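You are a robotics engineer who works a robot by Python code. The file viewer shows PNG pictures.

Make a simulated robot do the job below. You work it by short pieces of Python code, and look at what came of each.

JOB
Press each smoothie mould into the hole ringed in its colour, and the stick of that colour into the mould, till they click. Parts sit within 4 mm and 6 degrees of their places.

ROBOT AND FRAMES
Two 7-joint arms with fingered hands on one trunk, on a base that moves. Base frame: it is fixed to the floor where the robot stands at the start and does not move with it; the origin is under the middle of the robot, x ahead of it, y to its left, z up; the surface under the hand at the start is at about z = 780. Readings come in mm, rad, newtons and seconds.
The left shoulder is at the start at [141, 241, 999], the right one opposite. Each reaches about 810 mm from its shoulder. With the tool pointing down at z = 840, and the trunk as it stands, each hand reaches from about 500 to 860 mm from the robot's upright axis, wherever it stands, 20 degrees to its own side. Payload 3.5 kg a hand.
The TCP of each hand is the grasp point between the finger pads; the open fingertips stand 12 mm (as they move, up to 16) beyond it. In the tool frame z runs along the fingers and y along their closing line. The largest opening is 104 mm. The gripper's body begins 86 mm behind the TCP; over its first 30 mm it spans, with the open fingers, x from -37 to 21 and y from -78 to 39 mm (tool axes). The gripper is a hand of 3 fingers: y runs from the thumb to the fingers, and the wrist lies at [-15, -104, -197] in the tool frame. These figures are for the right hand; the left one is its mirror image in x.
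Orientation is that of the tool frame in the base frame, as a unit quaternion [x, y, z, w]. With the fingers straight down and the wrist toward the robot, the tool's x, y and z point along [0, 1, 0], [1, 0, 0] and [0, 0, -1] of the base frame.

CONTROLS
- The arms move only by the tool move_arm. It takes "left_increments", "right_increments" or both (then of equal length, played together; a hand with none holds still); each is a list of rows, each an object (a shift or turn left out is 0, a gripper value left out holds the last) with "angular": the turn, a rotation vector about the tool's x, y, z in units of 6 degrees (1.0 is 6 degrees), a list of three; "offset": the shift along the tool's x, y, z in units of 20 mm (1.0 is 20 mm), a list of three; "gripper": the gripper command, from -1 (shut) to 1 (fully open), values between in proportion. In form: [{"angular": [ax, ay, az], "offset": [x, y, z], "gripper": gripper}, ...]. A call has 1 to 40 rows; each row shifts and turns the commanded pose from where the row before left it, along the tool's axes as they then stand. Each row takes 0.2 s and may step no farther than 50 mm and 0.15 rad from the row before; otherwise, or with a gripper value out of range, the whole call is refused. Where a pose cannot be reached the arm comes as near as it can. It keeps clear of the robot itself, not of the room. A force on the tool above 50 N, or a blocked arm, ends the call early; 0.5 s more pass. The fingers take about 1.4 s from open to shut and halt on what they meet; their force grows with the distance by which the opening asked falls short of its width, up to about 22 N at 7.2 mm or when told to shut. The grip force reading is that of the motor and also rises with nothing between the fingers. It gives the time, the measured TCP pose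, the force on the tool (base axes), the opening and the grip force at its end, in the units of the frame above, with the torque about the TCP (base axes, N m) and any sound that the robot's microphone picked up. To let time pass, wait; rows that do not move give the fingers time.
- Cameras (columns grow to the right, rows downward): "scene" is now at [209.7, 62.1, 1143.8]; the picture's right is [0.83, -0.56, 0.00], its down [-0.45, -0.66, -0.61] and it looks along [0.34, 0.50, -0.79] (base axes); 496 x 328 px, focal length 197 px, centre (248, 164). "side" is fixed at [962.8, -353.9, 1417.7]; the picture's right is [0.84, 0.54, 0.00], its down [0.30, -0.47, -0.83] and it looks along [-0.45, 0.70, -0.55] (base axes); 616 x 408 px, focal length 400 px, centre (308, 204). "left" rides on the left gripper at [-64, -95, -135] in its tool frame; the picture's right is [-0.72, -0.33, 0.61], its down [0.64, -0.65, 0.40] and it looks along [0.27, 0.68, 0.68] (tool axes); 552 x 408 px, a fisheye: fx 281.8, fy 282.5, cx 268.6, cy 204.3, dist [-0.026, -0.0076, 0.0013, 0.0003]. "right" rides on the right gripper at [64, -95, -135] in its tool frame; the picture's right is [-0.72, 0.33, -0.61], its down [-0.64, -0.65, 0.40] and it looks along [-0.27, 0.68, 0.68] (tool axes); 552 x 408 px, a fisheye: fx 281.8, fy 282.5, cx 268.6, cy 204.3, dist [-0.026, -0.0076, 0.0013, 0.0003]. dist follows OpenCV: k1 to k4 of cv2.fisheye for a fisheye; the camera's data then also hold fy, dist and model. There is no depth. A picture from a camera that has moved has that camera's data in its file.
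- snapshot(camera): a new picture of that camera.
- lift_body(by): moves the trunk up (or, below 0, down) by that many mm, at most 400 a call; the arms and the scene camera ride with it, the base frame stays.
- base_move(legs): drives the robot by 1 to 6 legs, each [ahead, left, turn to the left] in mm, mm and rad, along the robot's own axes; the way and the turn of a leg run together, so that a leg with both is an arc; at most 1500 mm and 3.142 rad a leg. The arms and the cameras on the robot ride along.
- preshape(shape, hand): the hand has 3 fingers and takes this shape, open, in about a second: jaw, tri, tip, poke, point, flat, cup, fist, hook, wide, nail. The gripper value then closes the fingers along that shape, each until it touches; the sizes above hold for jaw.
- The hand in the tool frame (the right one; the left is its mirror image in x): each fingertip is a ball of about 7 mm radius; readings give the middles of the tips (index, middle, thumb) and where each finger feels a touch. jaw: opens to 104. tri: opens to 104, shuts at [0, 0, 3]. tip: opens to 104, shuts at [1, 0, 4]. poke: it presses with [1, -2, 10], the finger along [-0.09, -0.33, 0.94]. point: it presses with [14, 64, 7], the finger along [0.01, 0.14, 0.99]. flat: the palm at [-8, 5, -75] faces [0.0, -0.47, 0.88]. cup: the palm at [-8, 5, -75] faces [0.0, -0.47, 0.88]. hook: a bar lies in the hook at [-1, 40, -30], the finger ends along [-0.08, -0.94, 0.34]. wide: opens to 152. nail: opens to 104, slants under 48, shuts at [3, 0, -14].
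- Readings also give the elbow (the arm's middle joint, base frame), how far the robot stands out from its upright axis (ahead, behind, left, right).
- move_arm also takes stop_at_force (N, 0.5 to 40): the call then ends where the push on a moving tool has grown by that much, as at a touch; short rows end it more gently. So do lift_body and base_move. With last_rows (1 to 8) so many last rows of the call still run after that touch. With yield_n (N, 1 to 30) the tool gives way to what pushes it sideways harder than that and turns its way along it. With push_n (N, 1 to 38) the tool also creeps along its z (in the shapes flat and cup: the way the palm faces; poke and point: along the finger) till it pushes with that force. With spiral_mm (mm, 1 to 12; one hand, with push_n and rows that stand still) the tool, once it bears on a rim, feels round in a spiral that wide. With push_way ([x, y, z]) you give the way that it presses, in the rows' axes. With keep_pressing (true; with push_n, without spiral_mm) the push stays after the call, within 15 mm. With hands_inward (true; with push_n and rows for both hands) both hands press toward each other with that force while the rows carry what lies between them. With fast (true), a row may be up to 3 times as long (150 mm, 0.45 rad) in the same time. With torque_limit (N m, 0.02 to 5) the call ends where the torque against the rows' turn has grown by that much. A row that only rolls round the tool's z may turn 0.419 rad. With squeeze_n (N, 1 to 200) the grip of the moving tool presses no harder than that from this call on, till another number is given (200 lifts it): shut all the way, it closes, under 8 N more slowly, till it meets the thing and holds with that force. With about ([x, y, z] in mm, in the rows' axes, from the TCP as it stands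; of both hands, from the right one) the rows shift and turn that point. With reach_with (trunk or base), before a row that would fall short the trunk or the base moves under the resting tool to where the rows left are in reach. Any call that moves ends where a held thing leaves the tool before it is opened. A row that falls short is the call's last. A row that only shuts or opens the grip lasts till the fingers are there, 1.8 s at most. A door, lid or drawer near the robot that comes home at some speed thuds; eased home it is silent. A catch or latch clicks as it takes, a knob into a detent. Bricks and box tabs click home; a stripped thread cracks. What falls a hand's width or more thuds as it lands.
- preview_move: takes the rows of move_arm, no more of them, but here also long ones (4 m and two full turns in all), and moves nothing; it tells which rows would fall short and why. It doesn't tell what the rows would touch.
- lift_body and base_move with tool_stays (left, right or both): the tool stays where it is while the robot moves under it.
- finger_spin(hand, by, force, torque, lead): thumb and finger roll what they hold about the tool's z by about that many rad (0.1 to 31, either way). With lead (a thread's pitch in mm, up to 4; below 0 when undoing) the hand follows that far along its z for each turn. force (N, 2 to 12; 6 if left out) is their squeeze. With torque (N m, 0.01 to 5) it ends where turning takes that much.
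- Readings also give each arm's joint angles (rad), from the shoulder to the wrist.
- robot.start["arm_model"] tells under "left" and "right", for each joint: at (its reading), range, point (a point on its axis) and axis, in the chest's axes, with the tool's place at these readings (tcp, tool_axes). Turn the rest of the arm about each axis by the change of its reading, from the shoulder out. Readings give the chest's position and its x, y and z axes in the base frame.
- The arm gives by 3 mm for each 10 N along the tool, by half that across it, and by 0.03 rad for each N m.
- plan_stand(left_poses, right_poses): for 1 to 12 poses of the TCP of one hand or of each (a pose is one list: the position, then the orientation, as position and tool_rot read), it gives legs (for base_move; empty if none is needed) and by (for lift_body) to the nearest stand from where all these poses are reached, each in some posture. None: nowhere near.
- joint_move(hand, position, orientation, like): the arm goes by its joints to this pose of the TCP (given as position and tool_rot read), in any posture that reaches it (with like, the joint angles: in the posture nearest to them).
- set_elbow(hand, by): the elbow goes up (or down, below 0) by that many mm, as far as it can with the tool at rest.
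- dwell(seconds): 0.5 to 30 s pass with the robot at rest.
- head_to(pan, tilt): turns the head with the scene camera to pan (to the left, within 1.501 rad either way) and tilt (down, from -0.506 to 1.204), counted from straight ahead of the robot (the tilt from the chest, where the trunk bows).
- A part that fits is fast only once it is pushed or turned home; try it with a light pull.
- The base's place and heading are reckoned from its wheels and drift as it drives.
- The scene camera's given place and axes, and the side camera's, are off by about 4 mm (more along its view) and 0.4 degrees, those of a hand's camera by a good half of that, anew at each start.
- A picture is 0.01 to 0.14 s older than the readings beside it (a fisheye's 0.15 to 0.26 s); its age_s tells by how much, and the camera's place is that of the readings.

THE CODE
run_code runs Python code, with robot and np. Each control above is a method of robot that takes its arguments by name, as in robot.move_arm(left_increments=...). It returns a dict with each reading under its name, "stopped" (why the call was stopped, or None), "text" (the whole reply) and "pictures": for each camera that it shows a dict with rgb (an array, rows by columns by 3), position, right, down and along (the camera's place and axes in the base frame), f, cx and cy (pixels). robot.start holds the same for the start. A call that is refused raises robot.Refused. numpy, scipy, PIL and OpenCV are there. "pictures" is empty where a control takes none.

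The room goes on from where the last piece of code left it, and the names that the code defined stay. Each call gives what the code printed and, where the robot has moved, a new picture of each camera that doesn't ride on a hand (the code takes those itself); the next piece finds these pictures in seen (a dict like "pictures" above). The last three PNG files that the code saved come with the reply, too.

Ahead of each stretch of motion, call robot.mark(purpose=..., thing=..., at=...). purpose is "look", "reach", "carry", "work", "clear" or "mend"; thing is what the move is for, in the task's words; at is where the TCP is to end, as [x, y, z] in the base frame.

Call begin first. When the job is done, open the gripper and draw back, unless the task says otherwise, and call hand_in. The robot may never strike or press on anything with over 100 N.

Request:
begin()

```text
The code runs in /workdir/runs/start0.
time_s: 0.0
left_position: [298.2, 442.5, 1046.4]
left_tool_rot: [0.707, 0.707, 0.0, 0.0]
left_wrist_force: [0.7, -0.5, -0.4]
left_moment: [0.03, -0.02, -0.03]
left_finger_gap: 103.8
left_finger_force: 0.1
left_shape: jaw
left_fingertips: [[-5.6, 57.5, 3.1], [10.5, 59.0, 3.9], [0.7, -58.5, 2.2]]
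left_joint angles: [-0.848, 1.33, 2.409, 2.135, 1.96, -2.011, 0.438]
left_elbow: [82.6, 539.6, 999.9]
right_position: [492.4, 54.8, 1205.1]
right_tool_rot: [0.707, 0.707, 0.0, 0.001]
right_wrist_force: [0.0, -0.8, 0.5]
right_moment: [-0.01, 0.03, 0.01]
right_finger_gap: 103.5
right_finger_force: 0.1
right_shape: jaw
right_fingertips: [[6.6, 58.2, 3.6], [-10.4, 59.1, 4.2], [0.1, -59.5, 1.8]]
right_joint angles: [2.721, -0.162, -1.103, 0.883, 1.407, -2.011, 1.045]
right_elbow: [333.5, -165.7, 1217.5]
trunk travel left (down, up): [-100.0, 654.0]
robot x, y, heading: [-2.7, -0.4, -0.004]
stands out: [568.0, 240.0, 605.0, 301.0]
chest position: [122.5, -0.8, 1006.4]
chest axes: [[0.9405, 0.0, -0.3397], [0.0, 1.0, 0.0], [0.3397, 0.0, 0.9405]]
head pan, tilt: [0.972, 0.918]
at 0 s; pictures: scene, side
```

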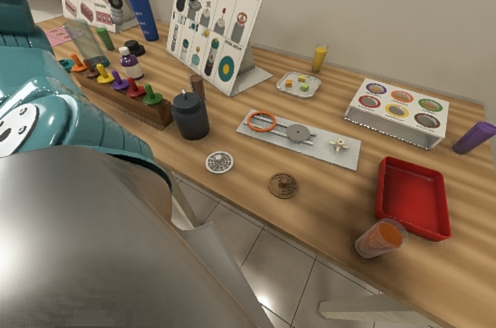

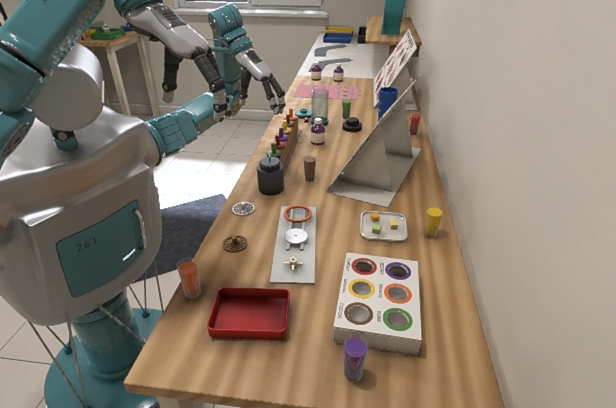

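```python
from PIL import Image
import cv2
print(robot.start.keys())
P=robot.start['pictures']
for k,v in P.items():
    print(k,{a:(b if a!='rgb' else b.shape) for a,b in v.items()})
def save(p,name,scale=2,box=None):
    im=Image.fromarray(p['rgb'] if isinstance(p,dict) else p)
    if box: im=im.crop(box)
    im=im.resize((int(im.width*scale),int(im.height*scale)),Image.BICUBIC)
    im.save(name)
save(P['scene'],'scene.png',3)
save(P['side'],'side.png',3)
print(robot.start['arm_model'])
```

```text
dict_keys(['stopped', 'text', 'time_s', 'left_position', 'left_tool_rot', 'left_wrist_force', 'left_moment', 'left_finger_gap', 'left_finger_force', 'left_shape', 'left_fingertips', 'left_joint angles', 'left_elbow', 'right_position', 'right_tool_rot', 'right_wrist_force', 'right_moment', 'right_finger_gap', 'right_finger_force', 'right_shape', 'right_fingertips', 'right_joint angles', 'right_elbow', 'trunk travel left (down, up)', 'robot x, y, heading', 'stands out', 'chest position', 'chest axes', 'head pan, tilt', 'pictures', 'arm_model'])
scene {'position': array([ 209.7,   62.1, 1143.8]), 'right': array([ 0.8263, -0.5633,  0.    ]), 'down': array([-0.4476, -0.6567, -0.607 ]), 'along': array([ 0.3419,  0.5015, -0.7947]), 'f': 196.9, 'cx': 248.0, 'cy': 164.0, 'age_s': 0.042, 'rgb': (328, 496, 3)}
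right {'position': array([ 397.6,  119. , 1340.6]), 'right': array([ 0.3271, -0.7192,  0.6131]), 'down': array([-0.6517, -0.6415, -0.4048]), 'along': array([ 0.6844, -0.267 , -0.6785]), 'f': 281.8, 'cx': 268.6, 'cy': 204.3, 'fy': 282.5, 'dist': array([-0.026 , -0.0076,  0.0013,  0.0003]), 'model': 'fisheye', 'age_s': 0.244, 'rgb': (408, 552, 3)}
left {'position': array([ 204.4,  377.5, 1182.4]), 'right': array([-0.3236, -0.72  , -0.614 ]), 'down': array([-0.6525,  0.6397, -0.4063]), 'along': array([ 0.6853,  0.2691, -0.6768]), 'f': 281.8, 'cx': 268.6, 'cy': 204.3, 'fy': 282.5, 'dist': array([-0.026 , -0.0076,  0.0013,  0.0003]), 'model': 'fisheye', 'age_s': 0.19, 'rgb': (408, 552, 3)}
side {'position': array([ 962.8, -353.9, 1417.7]), 'right': array([0.8443, 0.5359, 0.    ]), 'down': array([ 0.2961, -0.4665, -0.8335]), 'along': array([-0.4467,  0.7037, -0.5526]), 'f': 399.6, 'cx': 308.0, 'cy': 204.0, 'age_s': 0.114, 'rgb': (408, 616, 3)}
{'left': {'at': [-0.84753, 1.32977, 2.40821, 2.13454, 1.9607, -2.0101, 0.4379], 'range': [[-1.15192, 2.96706], [-0.40143, 2.56563], [-2.56563, 2.56563], [0.03491, 2.51327], [-2.86234, 2.86234], [-2.00713, 2.00713], [-3.00197, 3.00197]], 'point': [[20.0, 173.5, 0.0], [20.0, 240.5, 0.0], [3.8, 328.4, -14.3], [-34.1, 538.0, -19.3], [-30.3, 529.8, 73.9], [-12.9, 457.2, 247.8], [33.2, 457.2, 217.8]], 'axis': [[0.0, -1.0, 0.0], [0.6618, 0.0, -0.7497], [0.179, -0.9711, 0.158], [0.9838, 0.1774, -0.0244], [-0.092, 0.3838, -0.9188], [-0.2319, -0.9056, -0.3551], [-0.8373, 0.0, 0.5467]], 'slides': [False, False, False, False, False, False, False], 'tcp': [152.3, 442.1, 97.8], 'tool_axes': [[0.0, 1.0, 0.0001], [0.9405, -0.0001, 0.3397], [0.3397, 0.0, -0.9405]]}, 'right': {'at': [2.72149, -0.16284, -1.10287, 0.88244, 1.40604, -2.0101, 1.04545], 'range':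 [[-1.15192, 2.96706], [-0.40143, 2.56563], [-2.56563, 2.56563], [0.03491, 2.51327], [-2.86234, 2.86234], [-2.00713, 2.00713], [-3.00197, 3.00197]], 'point': [[20.0, -173.5, 0.0], [20.0, -240.5, 0.0], [56.4, -225.8, 81.5], [127.9, -166.3, 273.2], [135.8, -109.0, 346.8], [115.3, 39.3, 462.7], [161.4, 39.3, 432.7]], 'axis': [[0.0, -1.0, 0.0], [0.913, 0.0, -0.4079], [0.4025, 0.1622, 0.901], [-0.785, -0.4451, 0.4308], [-0.108, 0.7832, 0.6123], [0.473, -0.5013, 0.7246], [0.8374, -0.0001, -0.5467]], 'slides': [False, False, False, False, False, False, False], 'tcp': [280.5, 54.3, 312.7], 'tool_axes': [[-0.0001, 1.0, -0.0004], [0.9405, 0.0002, 0.3397], [0.3397, -0.0003, -0.9405]]}}
at 0 s; pictures: scene.png, side.png
```

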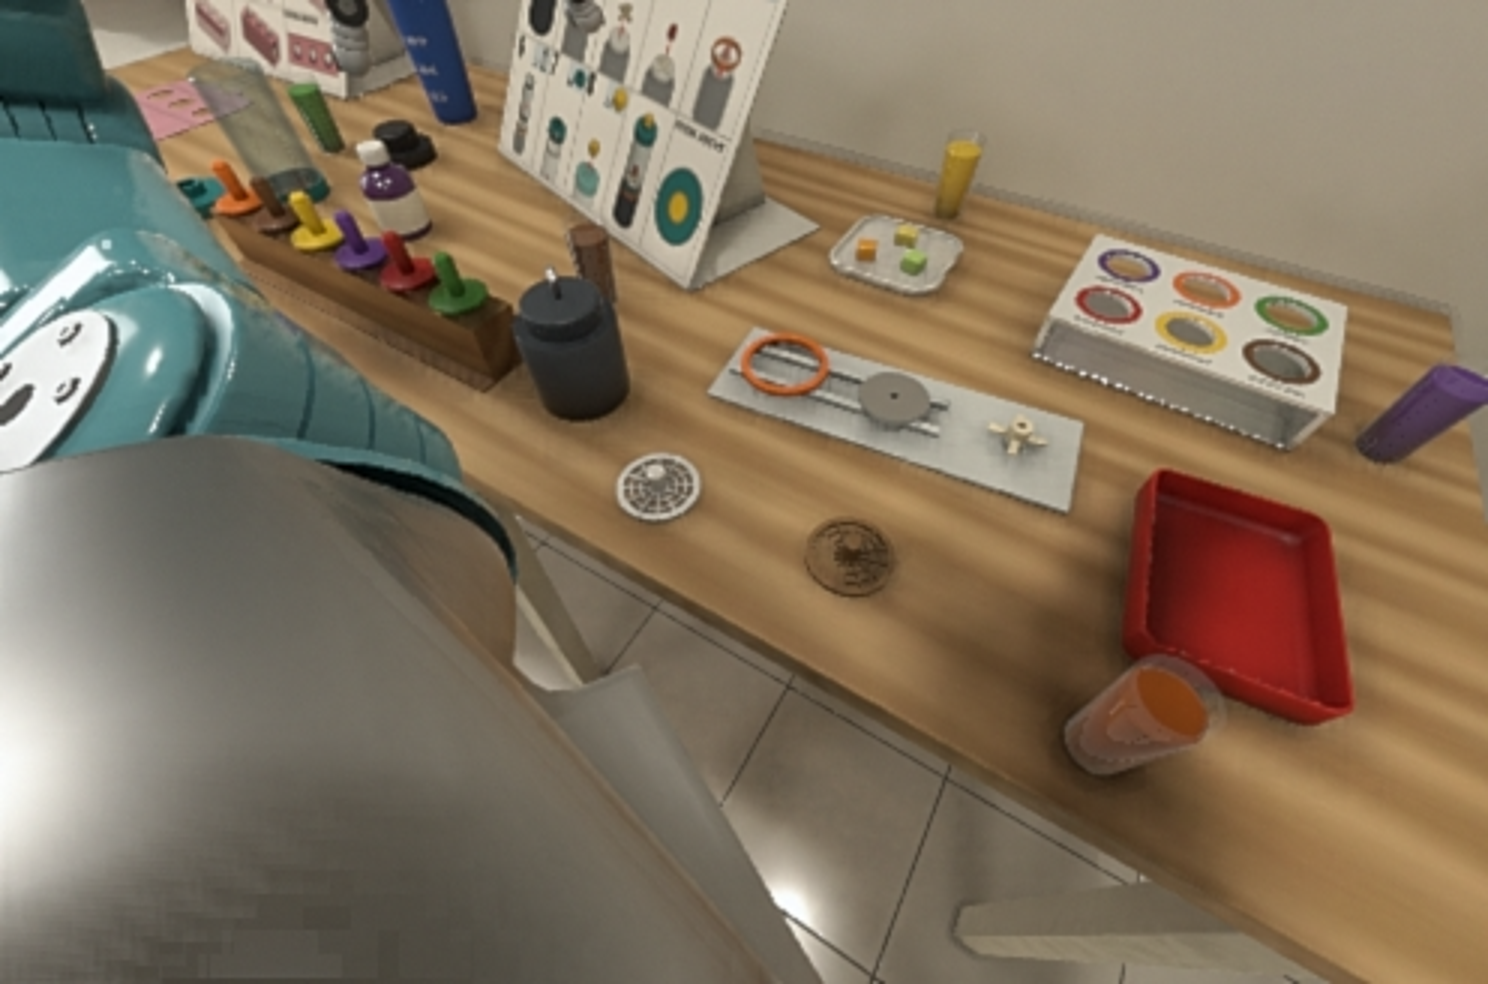

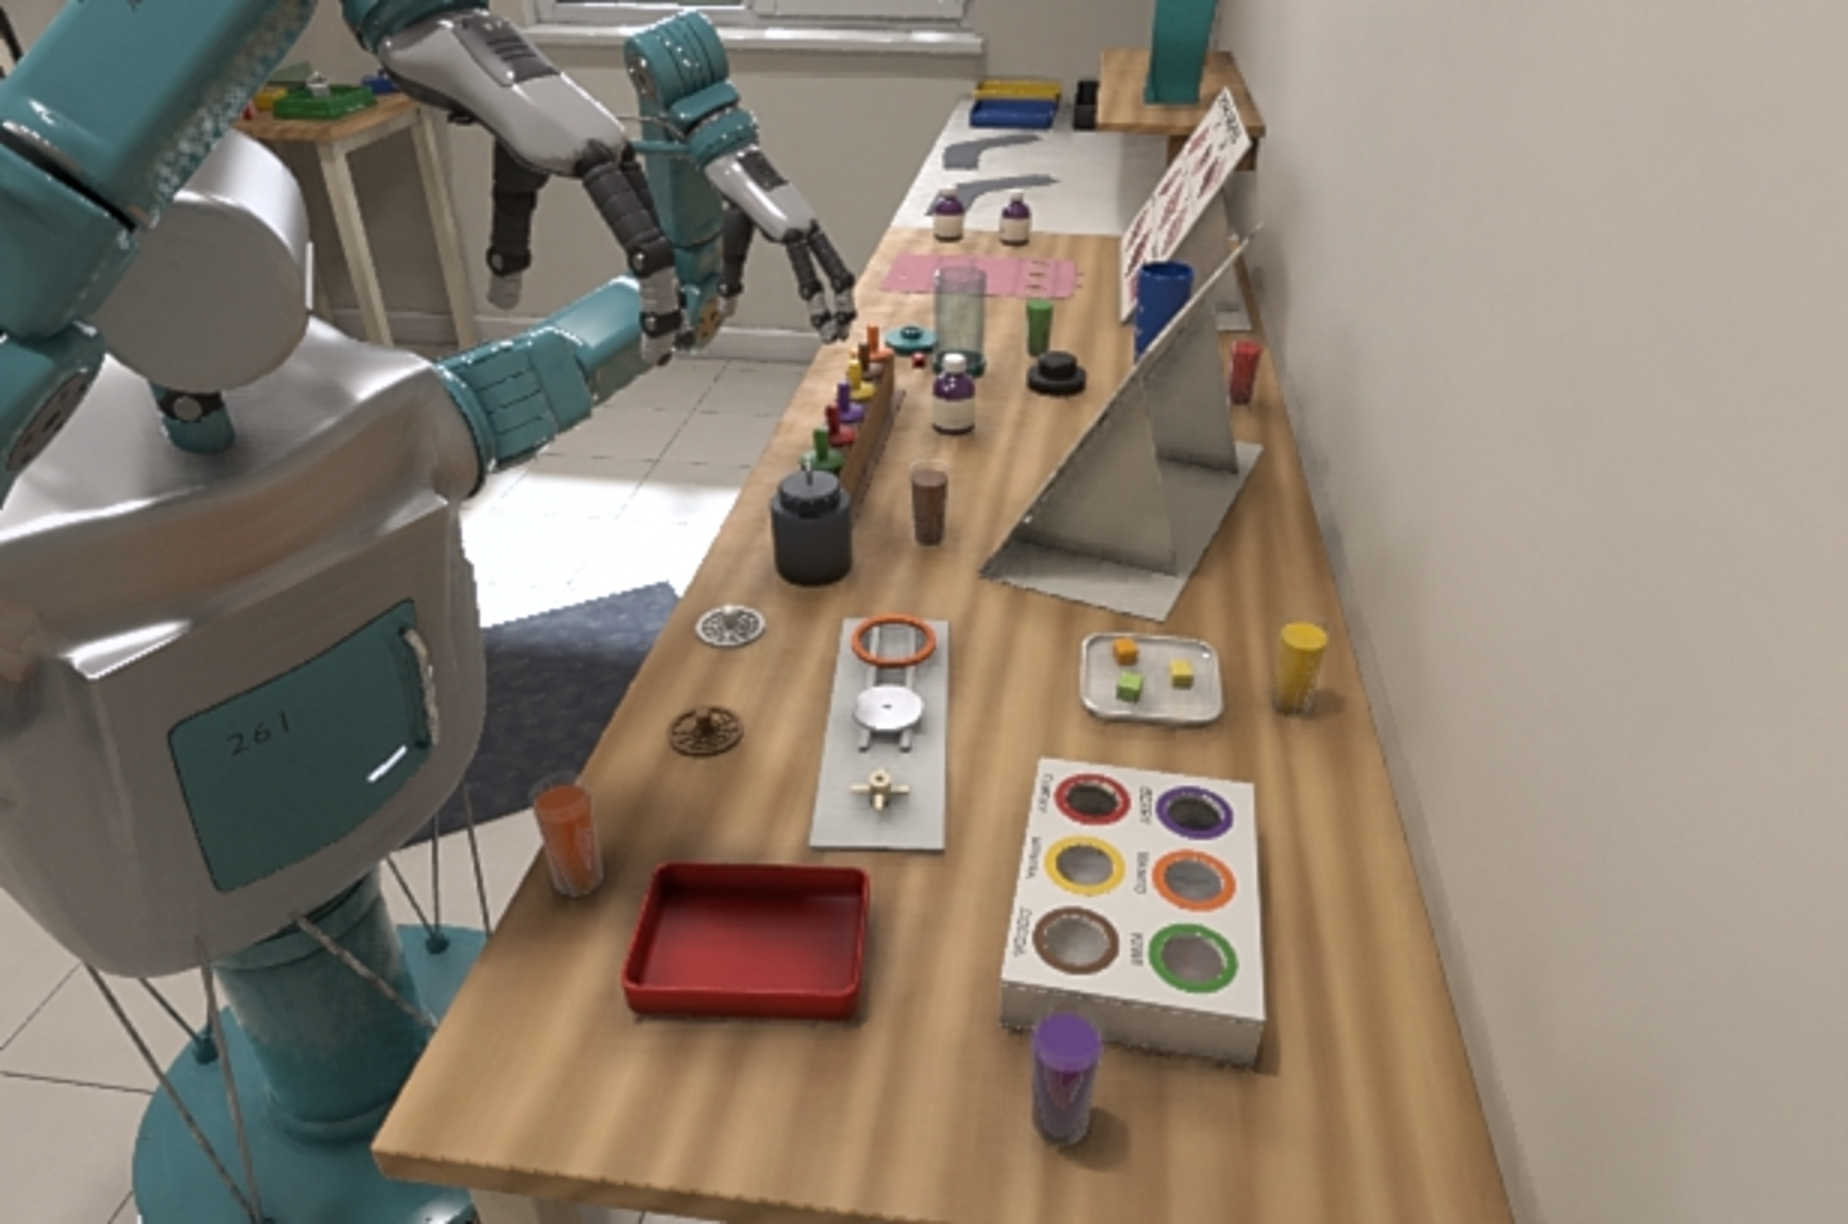

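```python
save(P['left'],'left.png',3)
save(P['right'],'right.png',3)
save(P['side'],'side_crop.png',6,(230,60,450,230))
```

```text
at 0 s; pictures: left.png, right.png, side_crop.png
```

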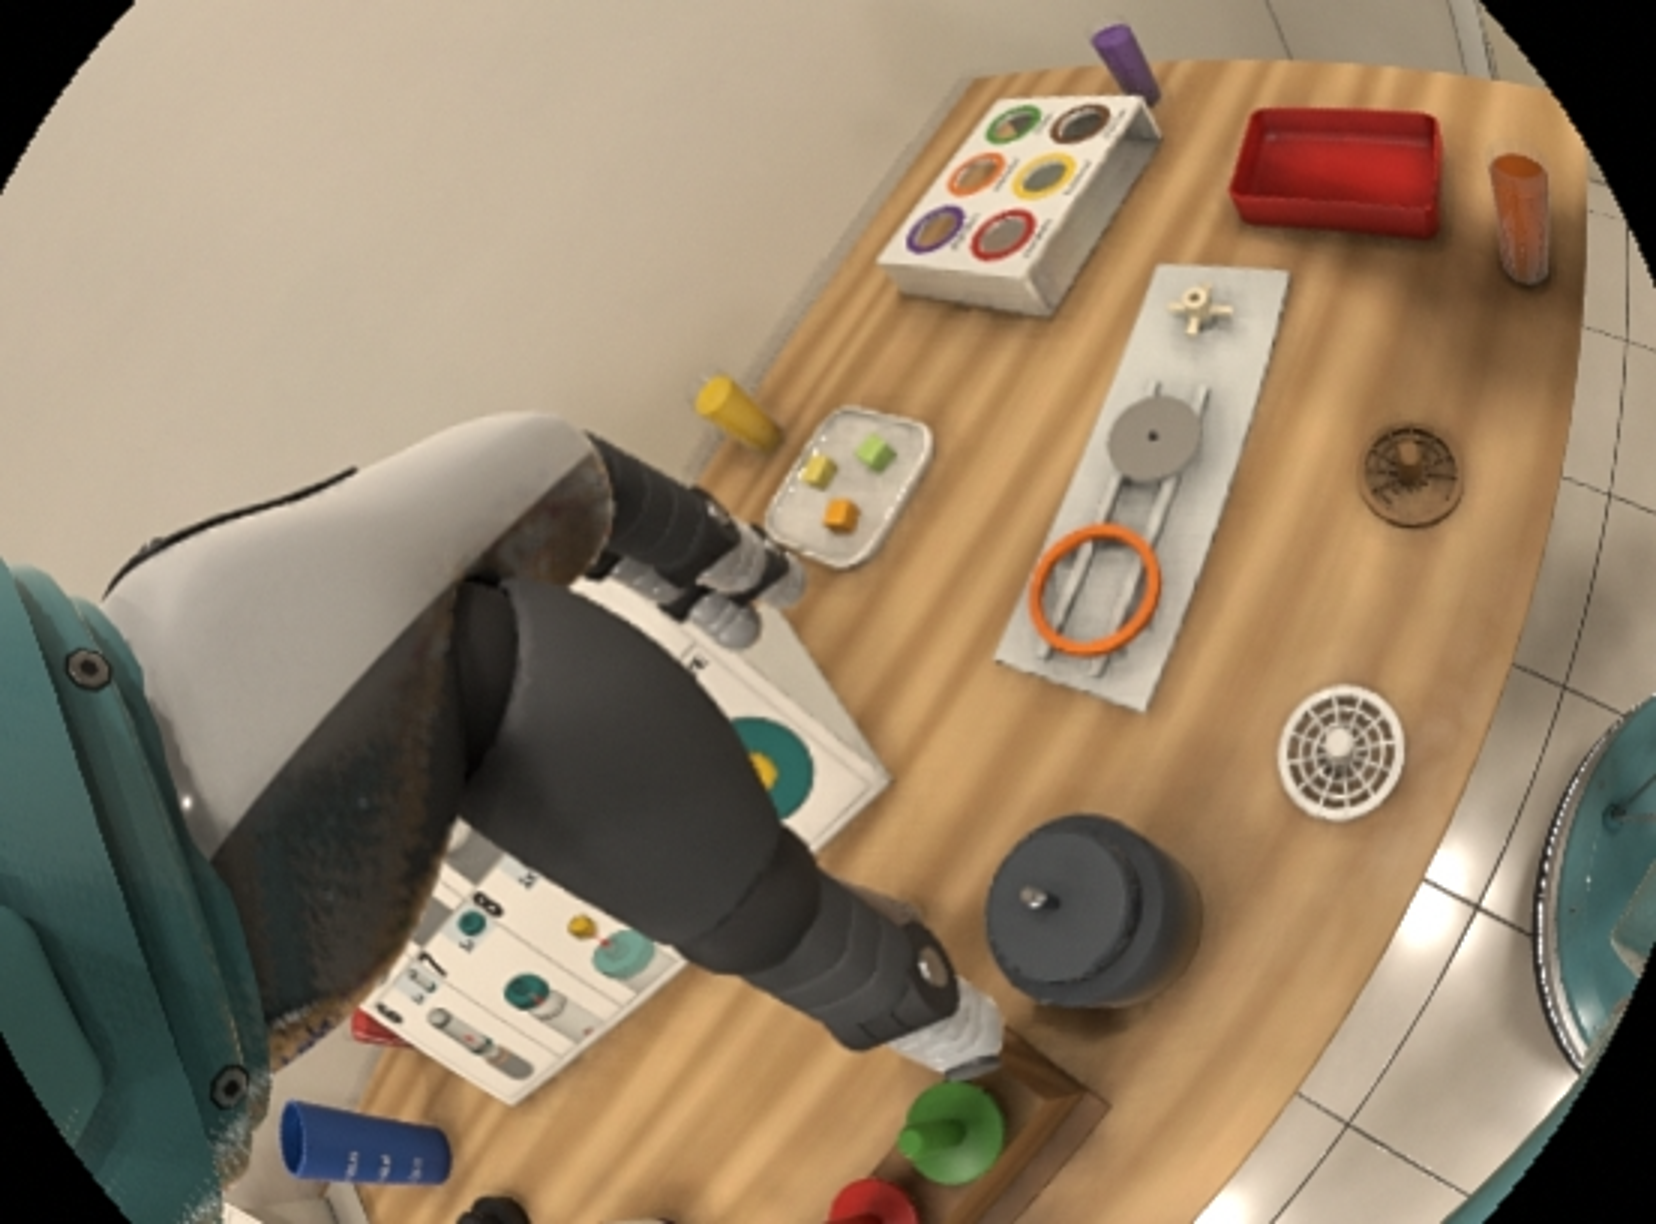

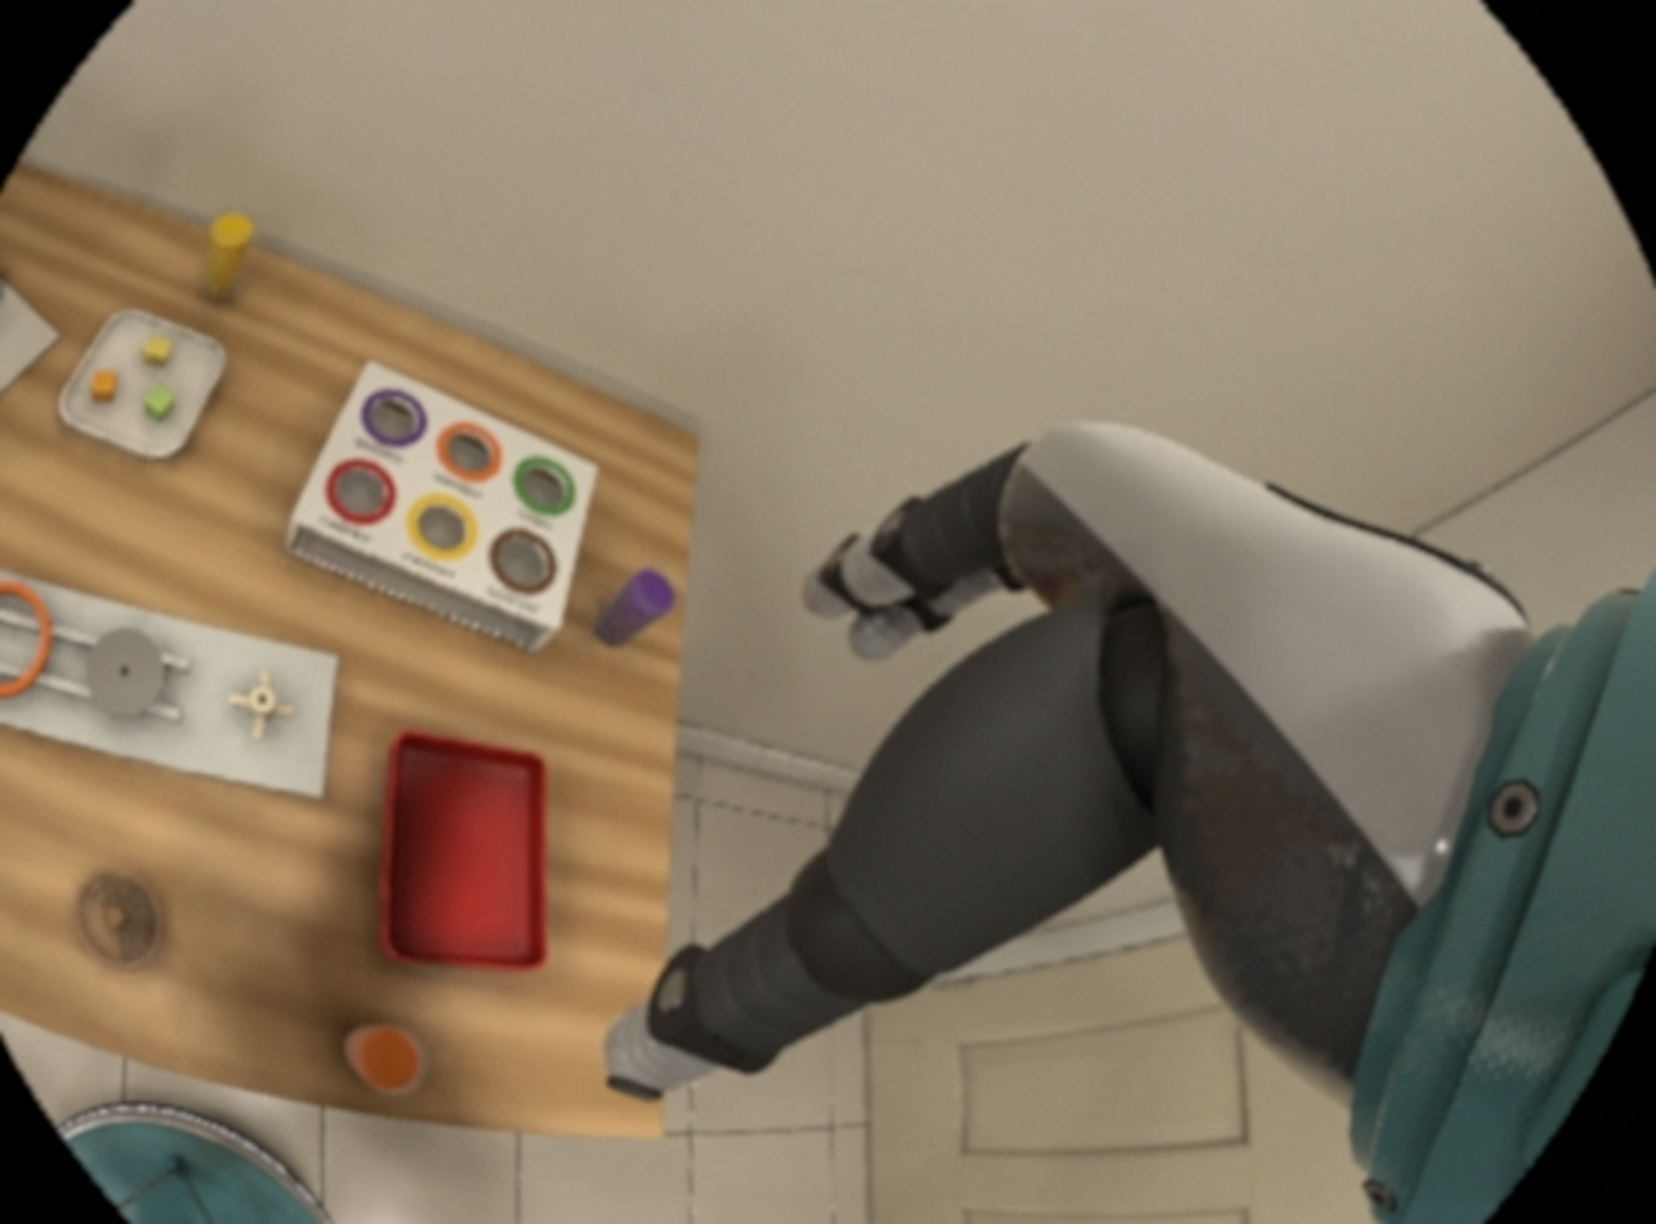

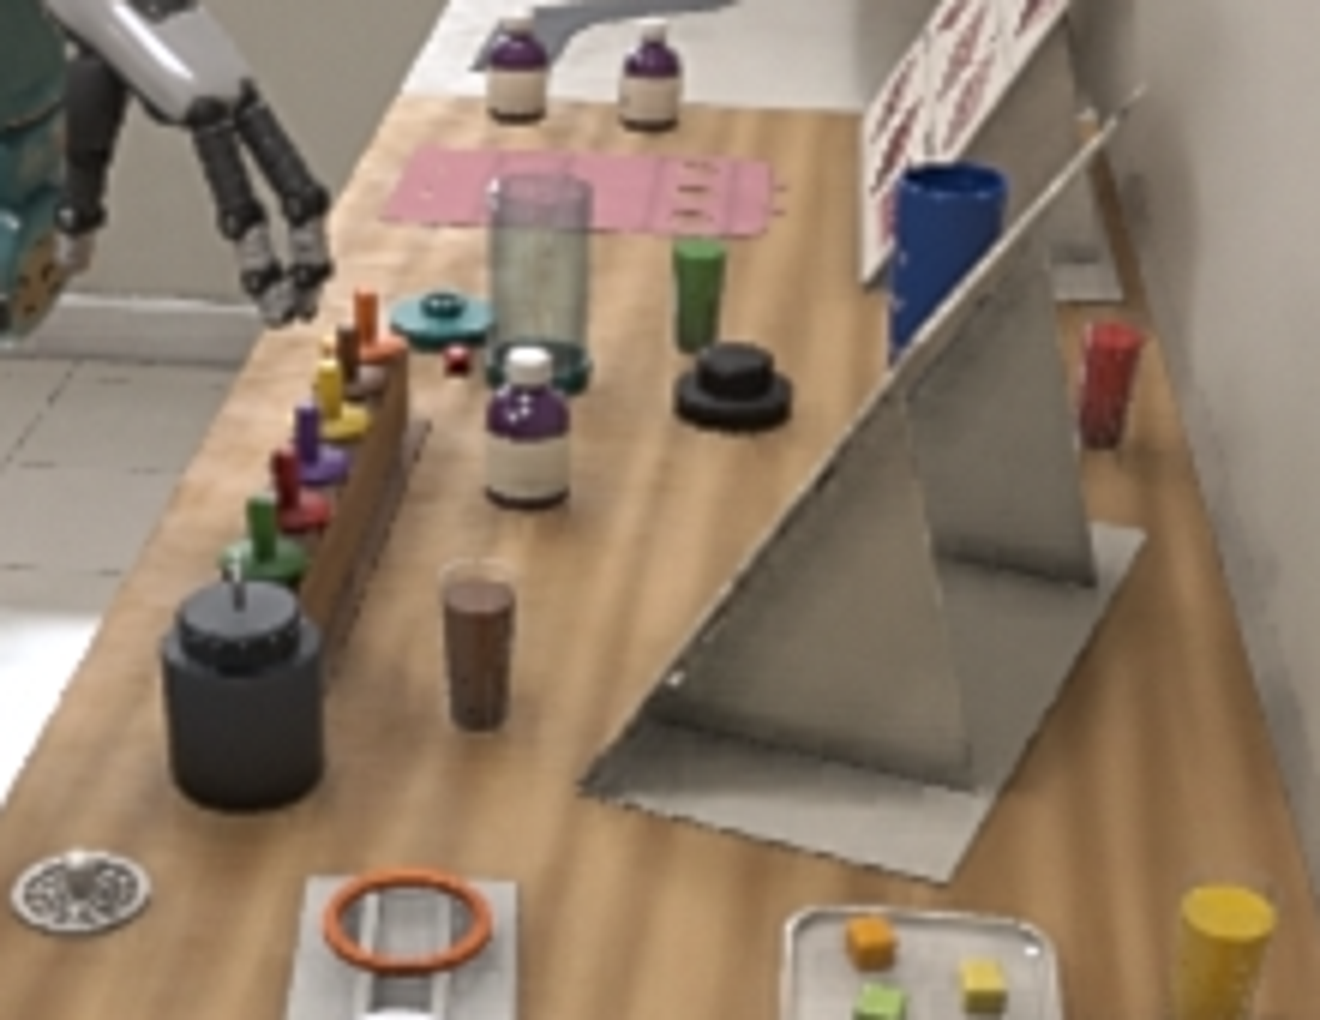

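```python
from scipy.spatial.transform import Rotation as R
from scipy.optimize import least_squares
np.set_printoptions(precision=1,suppress=True,linewidth=150)
def ray(p,u,v):
    if p.get('model')=='fisheye':
        K=np.array([[p['f'],0,p['cx']],[0,p['fy'],p['cy']],[0,0,1]])
        x=(u-p['cx'])/p['f']; y=(v-p['cy'])/p['fy']
        td=np.hypot(x,y); k=p['dist']; t=td
        for _ in range(20):
            t=td/(1+k[0]*t**2+k[1]*t**4+k[2]*t**6+k[3]*t**8)
        s=np.sin(t)/max(td,1e-9)
        d=np.array([x*s,y*s,np.cos(t)])
    else:
        d=np.array([(u-p['cx'])/p['f'],(v-p['cy'])/p['f'],1.])
    w=d[0]*np.array(p['right'])+d[1]*np.array(p['down'])+d[2]*np.array(p['along'])
    return np.array(p['position'],float),w/np.linalg.norm(w)
def proj(p,X):
    X=np.asarray(X,float)
    d=X-np.array(p['position'])
    x=d@np.array(p['right']);y=d@np.array(p['down']);z=d@np.array(p['along'])
    if p.get('model')=='fisheye':
        r=np.hypot(x,y);t=np.arctan2(r,z);k=p['dist']
        td=t*(1+k[0]*t**2+k[1]*t**4+k[2]*t**6+k[3]*t**8)
        s=td/np.maximum(r,1e-9)
        return np.stack([p['cx']+p['f']*x*s,p['cy']+p['fy']*y*s],-1)
    return np.stack([p['cx']+p['f']*x/z,p['cy']+p['f']*y/z],-1)
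def onz(p,u,v,z):
    o,d=ray(p,u,v); return o+d*(z-o[2])/d[2]
def tri(obs):
    A=np.zeros((3,3));b=np.zeros(3)
    for p,u,v in obs:
        o,d=ray(p,u,v);M=np.eye(3)-np.outer(d,d);A+=M;b+=M@o
    X=np.linalg.solve(A,b)
    return X,[np.round(proj(p,X)-[u,v],1).tolist() for p,u,v in obs]
def o3(c,u,v,s=3,off=(0,0)): return (P[c],(u+.5)/s-.5+off[0],(v+.5)/s-.5+off[1])
pts={
'h_red':dict(scene=(1108,304),side=(1092,798),left=(1002,234),right=(361,492)),
'h_purple':dict(scene=(1128,265),side=(1194,812),left=(935,229),right=(393,418)),
'h_yellow':dict(scene=(1191,332),side=(1084,866),left=(1044,176),right=(442,527)),
'h_orange':dict(scene=(1206,290),side=(1194,880),left=(976,174),right=(469,452)),
'h_brown':dict(scene=(1281,362),side=(1076,940),left=(1080,124),right=(522,561)),
'h_green':dict(scene=(1291,316),side=(1193,957),left=(1013,124),right=(544,486)),
'yellow_top':dict(scene=(962,150),side=(1303,637),left=(715,396),right=(231,230)),
'purple_top':dict(scene=(1460,384),side=(1067,1038),left=(1112,37),right=(652,591)),
'orange_top':dict(scene=(1170,700),side=(562,801),left=(1518,167),right=(389,1058)),
'brown_top':dict(scene=(587,236),side=(929,476)),
'green_top':dict(scene=(303,90),side=(1039,305)),
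'greenstick_top':dict(scene=(443,256),side=(821,430),left=(912,1140)),
'orangestick_top':dict(scene=(221,166),side=(873,328)),
'motor_tip':dict(scene=(549,272),side=(807,462),left=(1030,897)),
'stand_corner':dict(scene=(692,289),side=(980,574),left=(891,779)),
'stand_back':dict(scene=(820,229),side=(1165,619),right=(58,335)),
'plate_c1':dict(scene=(708,392),side=(845,619),left=(1145,711)),
'plate_c2':dict(scene=(1070,510),side=(811,847),left=(1289,270),right=(323,797)),
'table_corner':dict(side=(374,1150),right=(663,1136)),
'table_corner2':dict(scene=(1451,316),right=(699,433),left=(970,80)),
}
W={}
for n,d in pts.items():
    X,e=tri([o3(c,*uv) for c,uv in d.items()]);W[n]=X;print(n,X,e)
```

```text
h_red [715.5 252.3 833. ] [[-2.2, 0.8], [-1.8, -0.7], [-0.7, 0.7], [3.6, -1.2]]
h_purple [782.6 278.8 832.9] [[-2.3, 1.0], [-1.7, -0.9], [-0.7, 0.8], [3.9, -0.9]]
h_yellow [740.  190.6 831.8] [[-2.8, 0.9], [-1.6, -0.9], [-0.8, 0.7], [3.8, -0.7]]
h_orange [807.3 217.2 832.1] [[-2.6, 0.7], [-1.8, -0.7], [-0.7, 0.8], [3.8, -0.6]]
h_brown [764.  129.7 831.9] [[-3.2, 0.6], [-1.9, -0.8], [-0.7, 0.8], [3.8, -0.5]]
h_green [831.3 155.6 832.3] [[-2.9, 0.5], [-1.9, -0.7], [-0.6, 0.8], [3.7, -0.4]]
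yellow_top [786.7 498.  856.9] [[-1.6, 1.1], [-1.5, -0.8], [-1.1, 0.8], [3.6, -0.6]]
purple_top [799.9  41.6 857.8] [[-3.6, 0.1], [-2.3, -0.1], [-1.0, 0.6], [3.0, -0.0]]
orange_top [423.1  27.5 862.3] [[-3.6, 0.1], [-2.0, -1.4], [-1.1, 0.8], [3.1, -1.2]]
brown_top [380.4 570.4 858.4] [[-0.3, -0.7], [-0.2, 0.6]]
green_top [ 231.4 1091.6  858.2] [[-0.1, -0.1], [-0.0, 0.1]]
greenstick_top [253.6 557.  884. ] [[-1.0, 0.6], [-0.6, 0.4], [-2.9, -2.2]]
orangestick_top [128.1 839.1 883. ] [[-0.1, -0.1], [-0.0, 0.1]]
motor_tip [308.9 462.  901.1] [[-0.7, 0.1], [-0.5, 0.5], [-2.1, -1.3]]
stand_corner [462.3 534.8 787.5] [[-1.0, 0.7], [-0.4, 0.5], [-2.0, -2.0]]
stand_back [646.3 561.7 785.3] [[-2.2, 0.0], [-1.3, 0.2], [3.3, -1.7]]
plate_c1 [395.3 395.1 788.6] [[-0.8, 0.6], [-0.9, 0.5], [-2.5, -1.5]]
plate_c2 [545.3 139.2 789.6] [[-2.5, 0.7], [-2.0, -0.9], [-1.0, 0.7], [3.3, -1.7]]
table_corner [ 473.4 -183.   775. ] [[-1.5, 0.1], [-0.5, -0.9]]
table_corner2 [1046.8   85.1  790.3] [[-4.4, -0.6], [2.3, 0.6], [0.6, -0.3]]
at 0 s; pictures: none, as the robot has not moved
```

```python
TH=np.radians(25)
def T(X,th=None):
    th=TH if th is None else th
    X=np.asarray(X,float);c,s=np.cos(th),np.sin(th)
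    return np.array([c*X[0]+s*X[1],-s*X[0]+c*X[1],X[2]])
def B(a,l,z,th=None):
    th=TH if th is None else th
    c,s=np.cos(th),np.sin(th)
    return np.array([c*a-s*l,s*a+c*l,z])
for n,X in W.items(): print(n,T(X))
def so(u,v,z): p,a,b=o3('side',u,v); return onz(p,a,b,z)
print('red top',T(so(1245,349,858)),'bottom',T(so(1241,396,783)))
print('near edge',T(so(374,1150,783)),T(so(680,610,783)),T(so(890,230,783)))
print('far edge',T(so(1510,1220,783)),T(so(1340,600,783)),T(so(1245,300,783)))
print('stand base',T(so(1262,445,785)),T(so(1165,619,785)),T(so(980,574,785)))
print('stand far-left bottom',T(tri([o3('scene',499,150),o3('left',513,1104)])[0]))
print('blue top',T(tri([o3('side',1165,270),o3('left',292,1138)])[0]))
print('blue bot',T(tri([o3('scene',455,112),o3('left',440,1153)])[0]))
print('bottle top',T(tri([o3('scene',371,148),o3('side',954,360)])[0]))
print('jar top',T(tri([o3('scene',226,70),o3('side',960,273)])[0]))
print('black',T(tri([o3('scene',395,130),o3('side',1058,358)])[0]))
print('stand2 corner',T(tri([o3('scene',350,98),o3('side',1122,322)])[0]))
# top view from side cam
def topview(p,z,a0,a1,l0,l1,s=1.0):
    A,L=np.meshgrid(np.arange(a1,a0,-1/s),np.arange(l1,l0,-1/s),indexing='ij')
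    X=np.moveaxis(B(A,L,np.full_like(A,z)),0,-1)
    uv=proj(p,X).astype(np.float32)
    return cv2.remap(p['rgb'],uv[...,0],uv[...,1],cv2.INTER_CUBIC)
Image.fromarray(topview(P['side'],783,300,1050,-450,1300,1)).save('top.png')
save(P['side'],'c1.png',12,(320,240,440,390))
save(P['scene'],'c2.png',10,(50,40,190,140))
```

```text
h_red [755.  -73.7 833. ]
h_purple [827.1 -78.  832.9]
h_yellow [ 751.2 -140.   831.8]
h_orange [ 823.5 -144.3  832.1]
h_brown [ 747.2 -205.4  831.9]
h_green [ 819.2 -210.3  832.3]
yellow_top [923.5 118.9 856.9]
purple_top [ 742.6 -300.4  857.8]
orange_top [ 395.1 -153.9  862.3]
brown_top [585.8 356.2 858.4]
green_top [671.1 891.5 858.2]
greenstick_top [465.3 397.7 884. ]
orangestick_top [470.7 706.3 883. ]
motor_tip [475.2 288.2 901.1]
stand_corner [645.  289.3 787.5]
stand_back [823.1 235.9 785.3]
plate_c1 [525.3 191.  788.6]
plate_c2 [ 553.  -104.3  789.6]
table_corner [ 351.7 -365.9  775. ]
table_corner2 [ 984.7 -365.2  790.3]
red top [937.7 761.1 858. ] bottom [945.9 788.6 783. ]
near edge [ 358.8 -369.9  783. ] [365.3 196.5 783. ] [ 370.2 1484.4  783. ]
far edge [ 991.7 -329.1  783. ] [997.5 296.5 783. ] [ 985.8 1174.7  783. ]
stand base [957.3 636.5 785. ] [826.9 237.8 785. ] [645.6 296.1 785. ]
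stand far-left bottom [768.6 679.7 794.8]
blue top [832.5 835.6 930.4]
blue bot [796.9 783.8 812.1]
bottle top [581.1 634.2 875. ]
jar top [568.4 818.  920. ]
black [703.2 782.7 824. ]
stand2 corner [ 790.9 1011.4  794.7]
at 0 s; pictures: top.png, c1.png, c2.png
```

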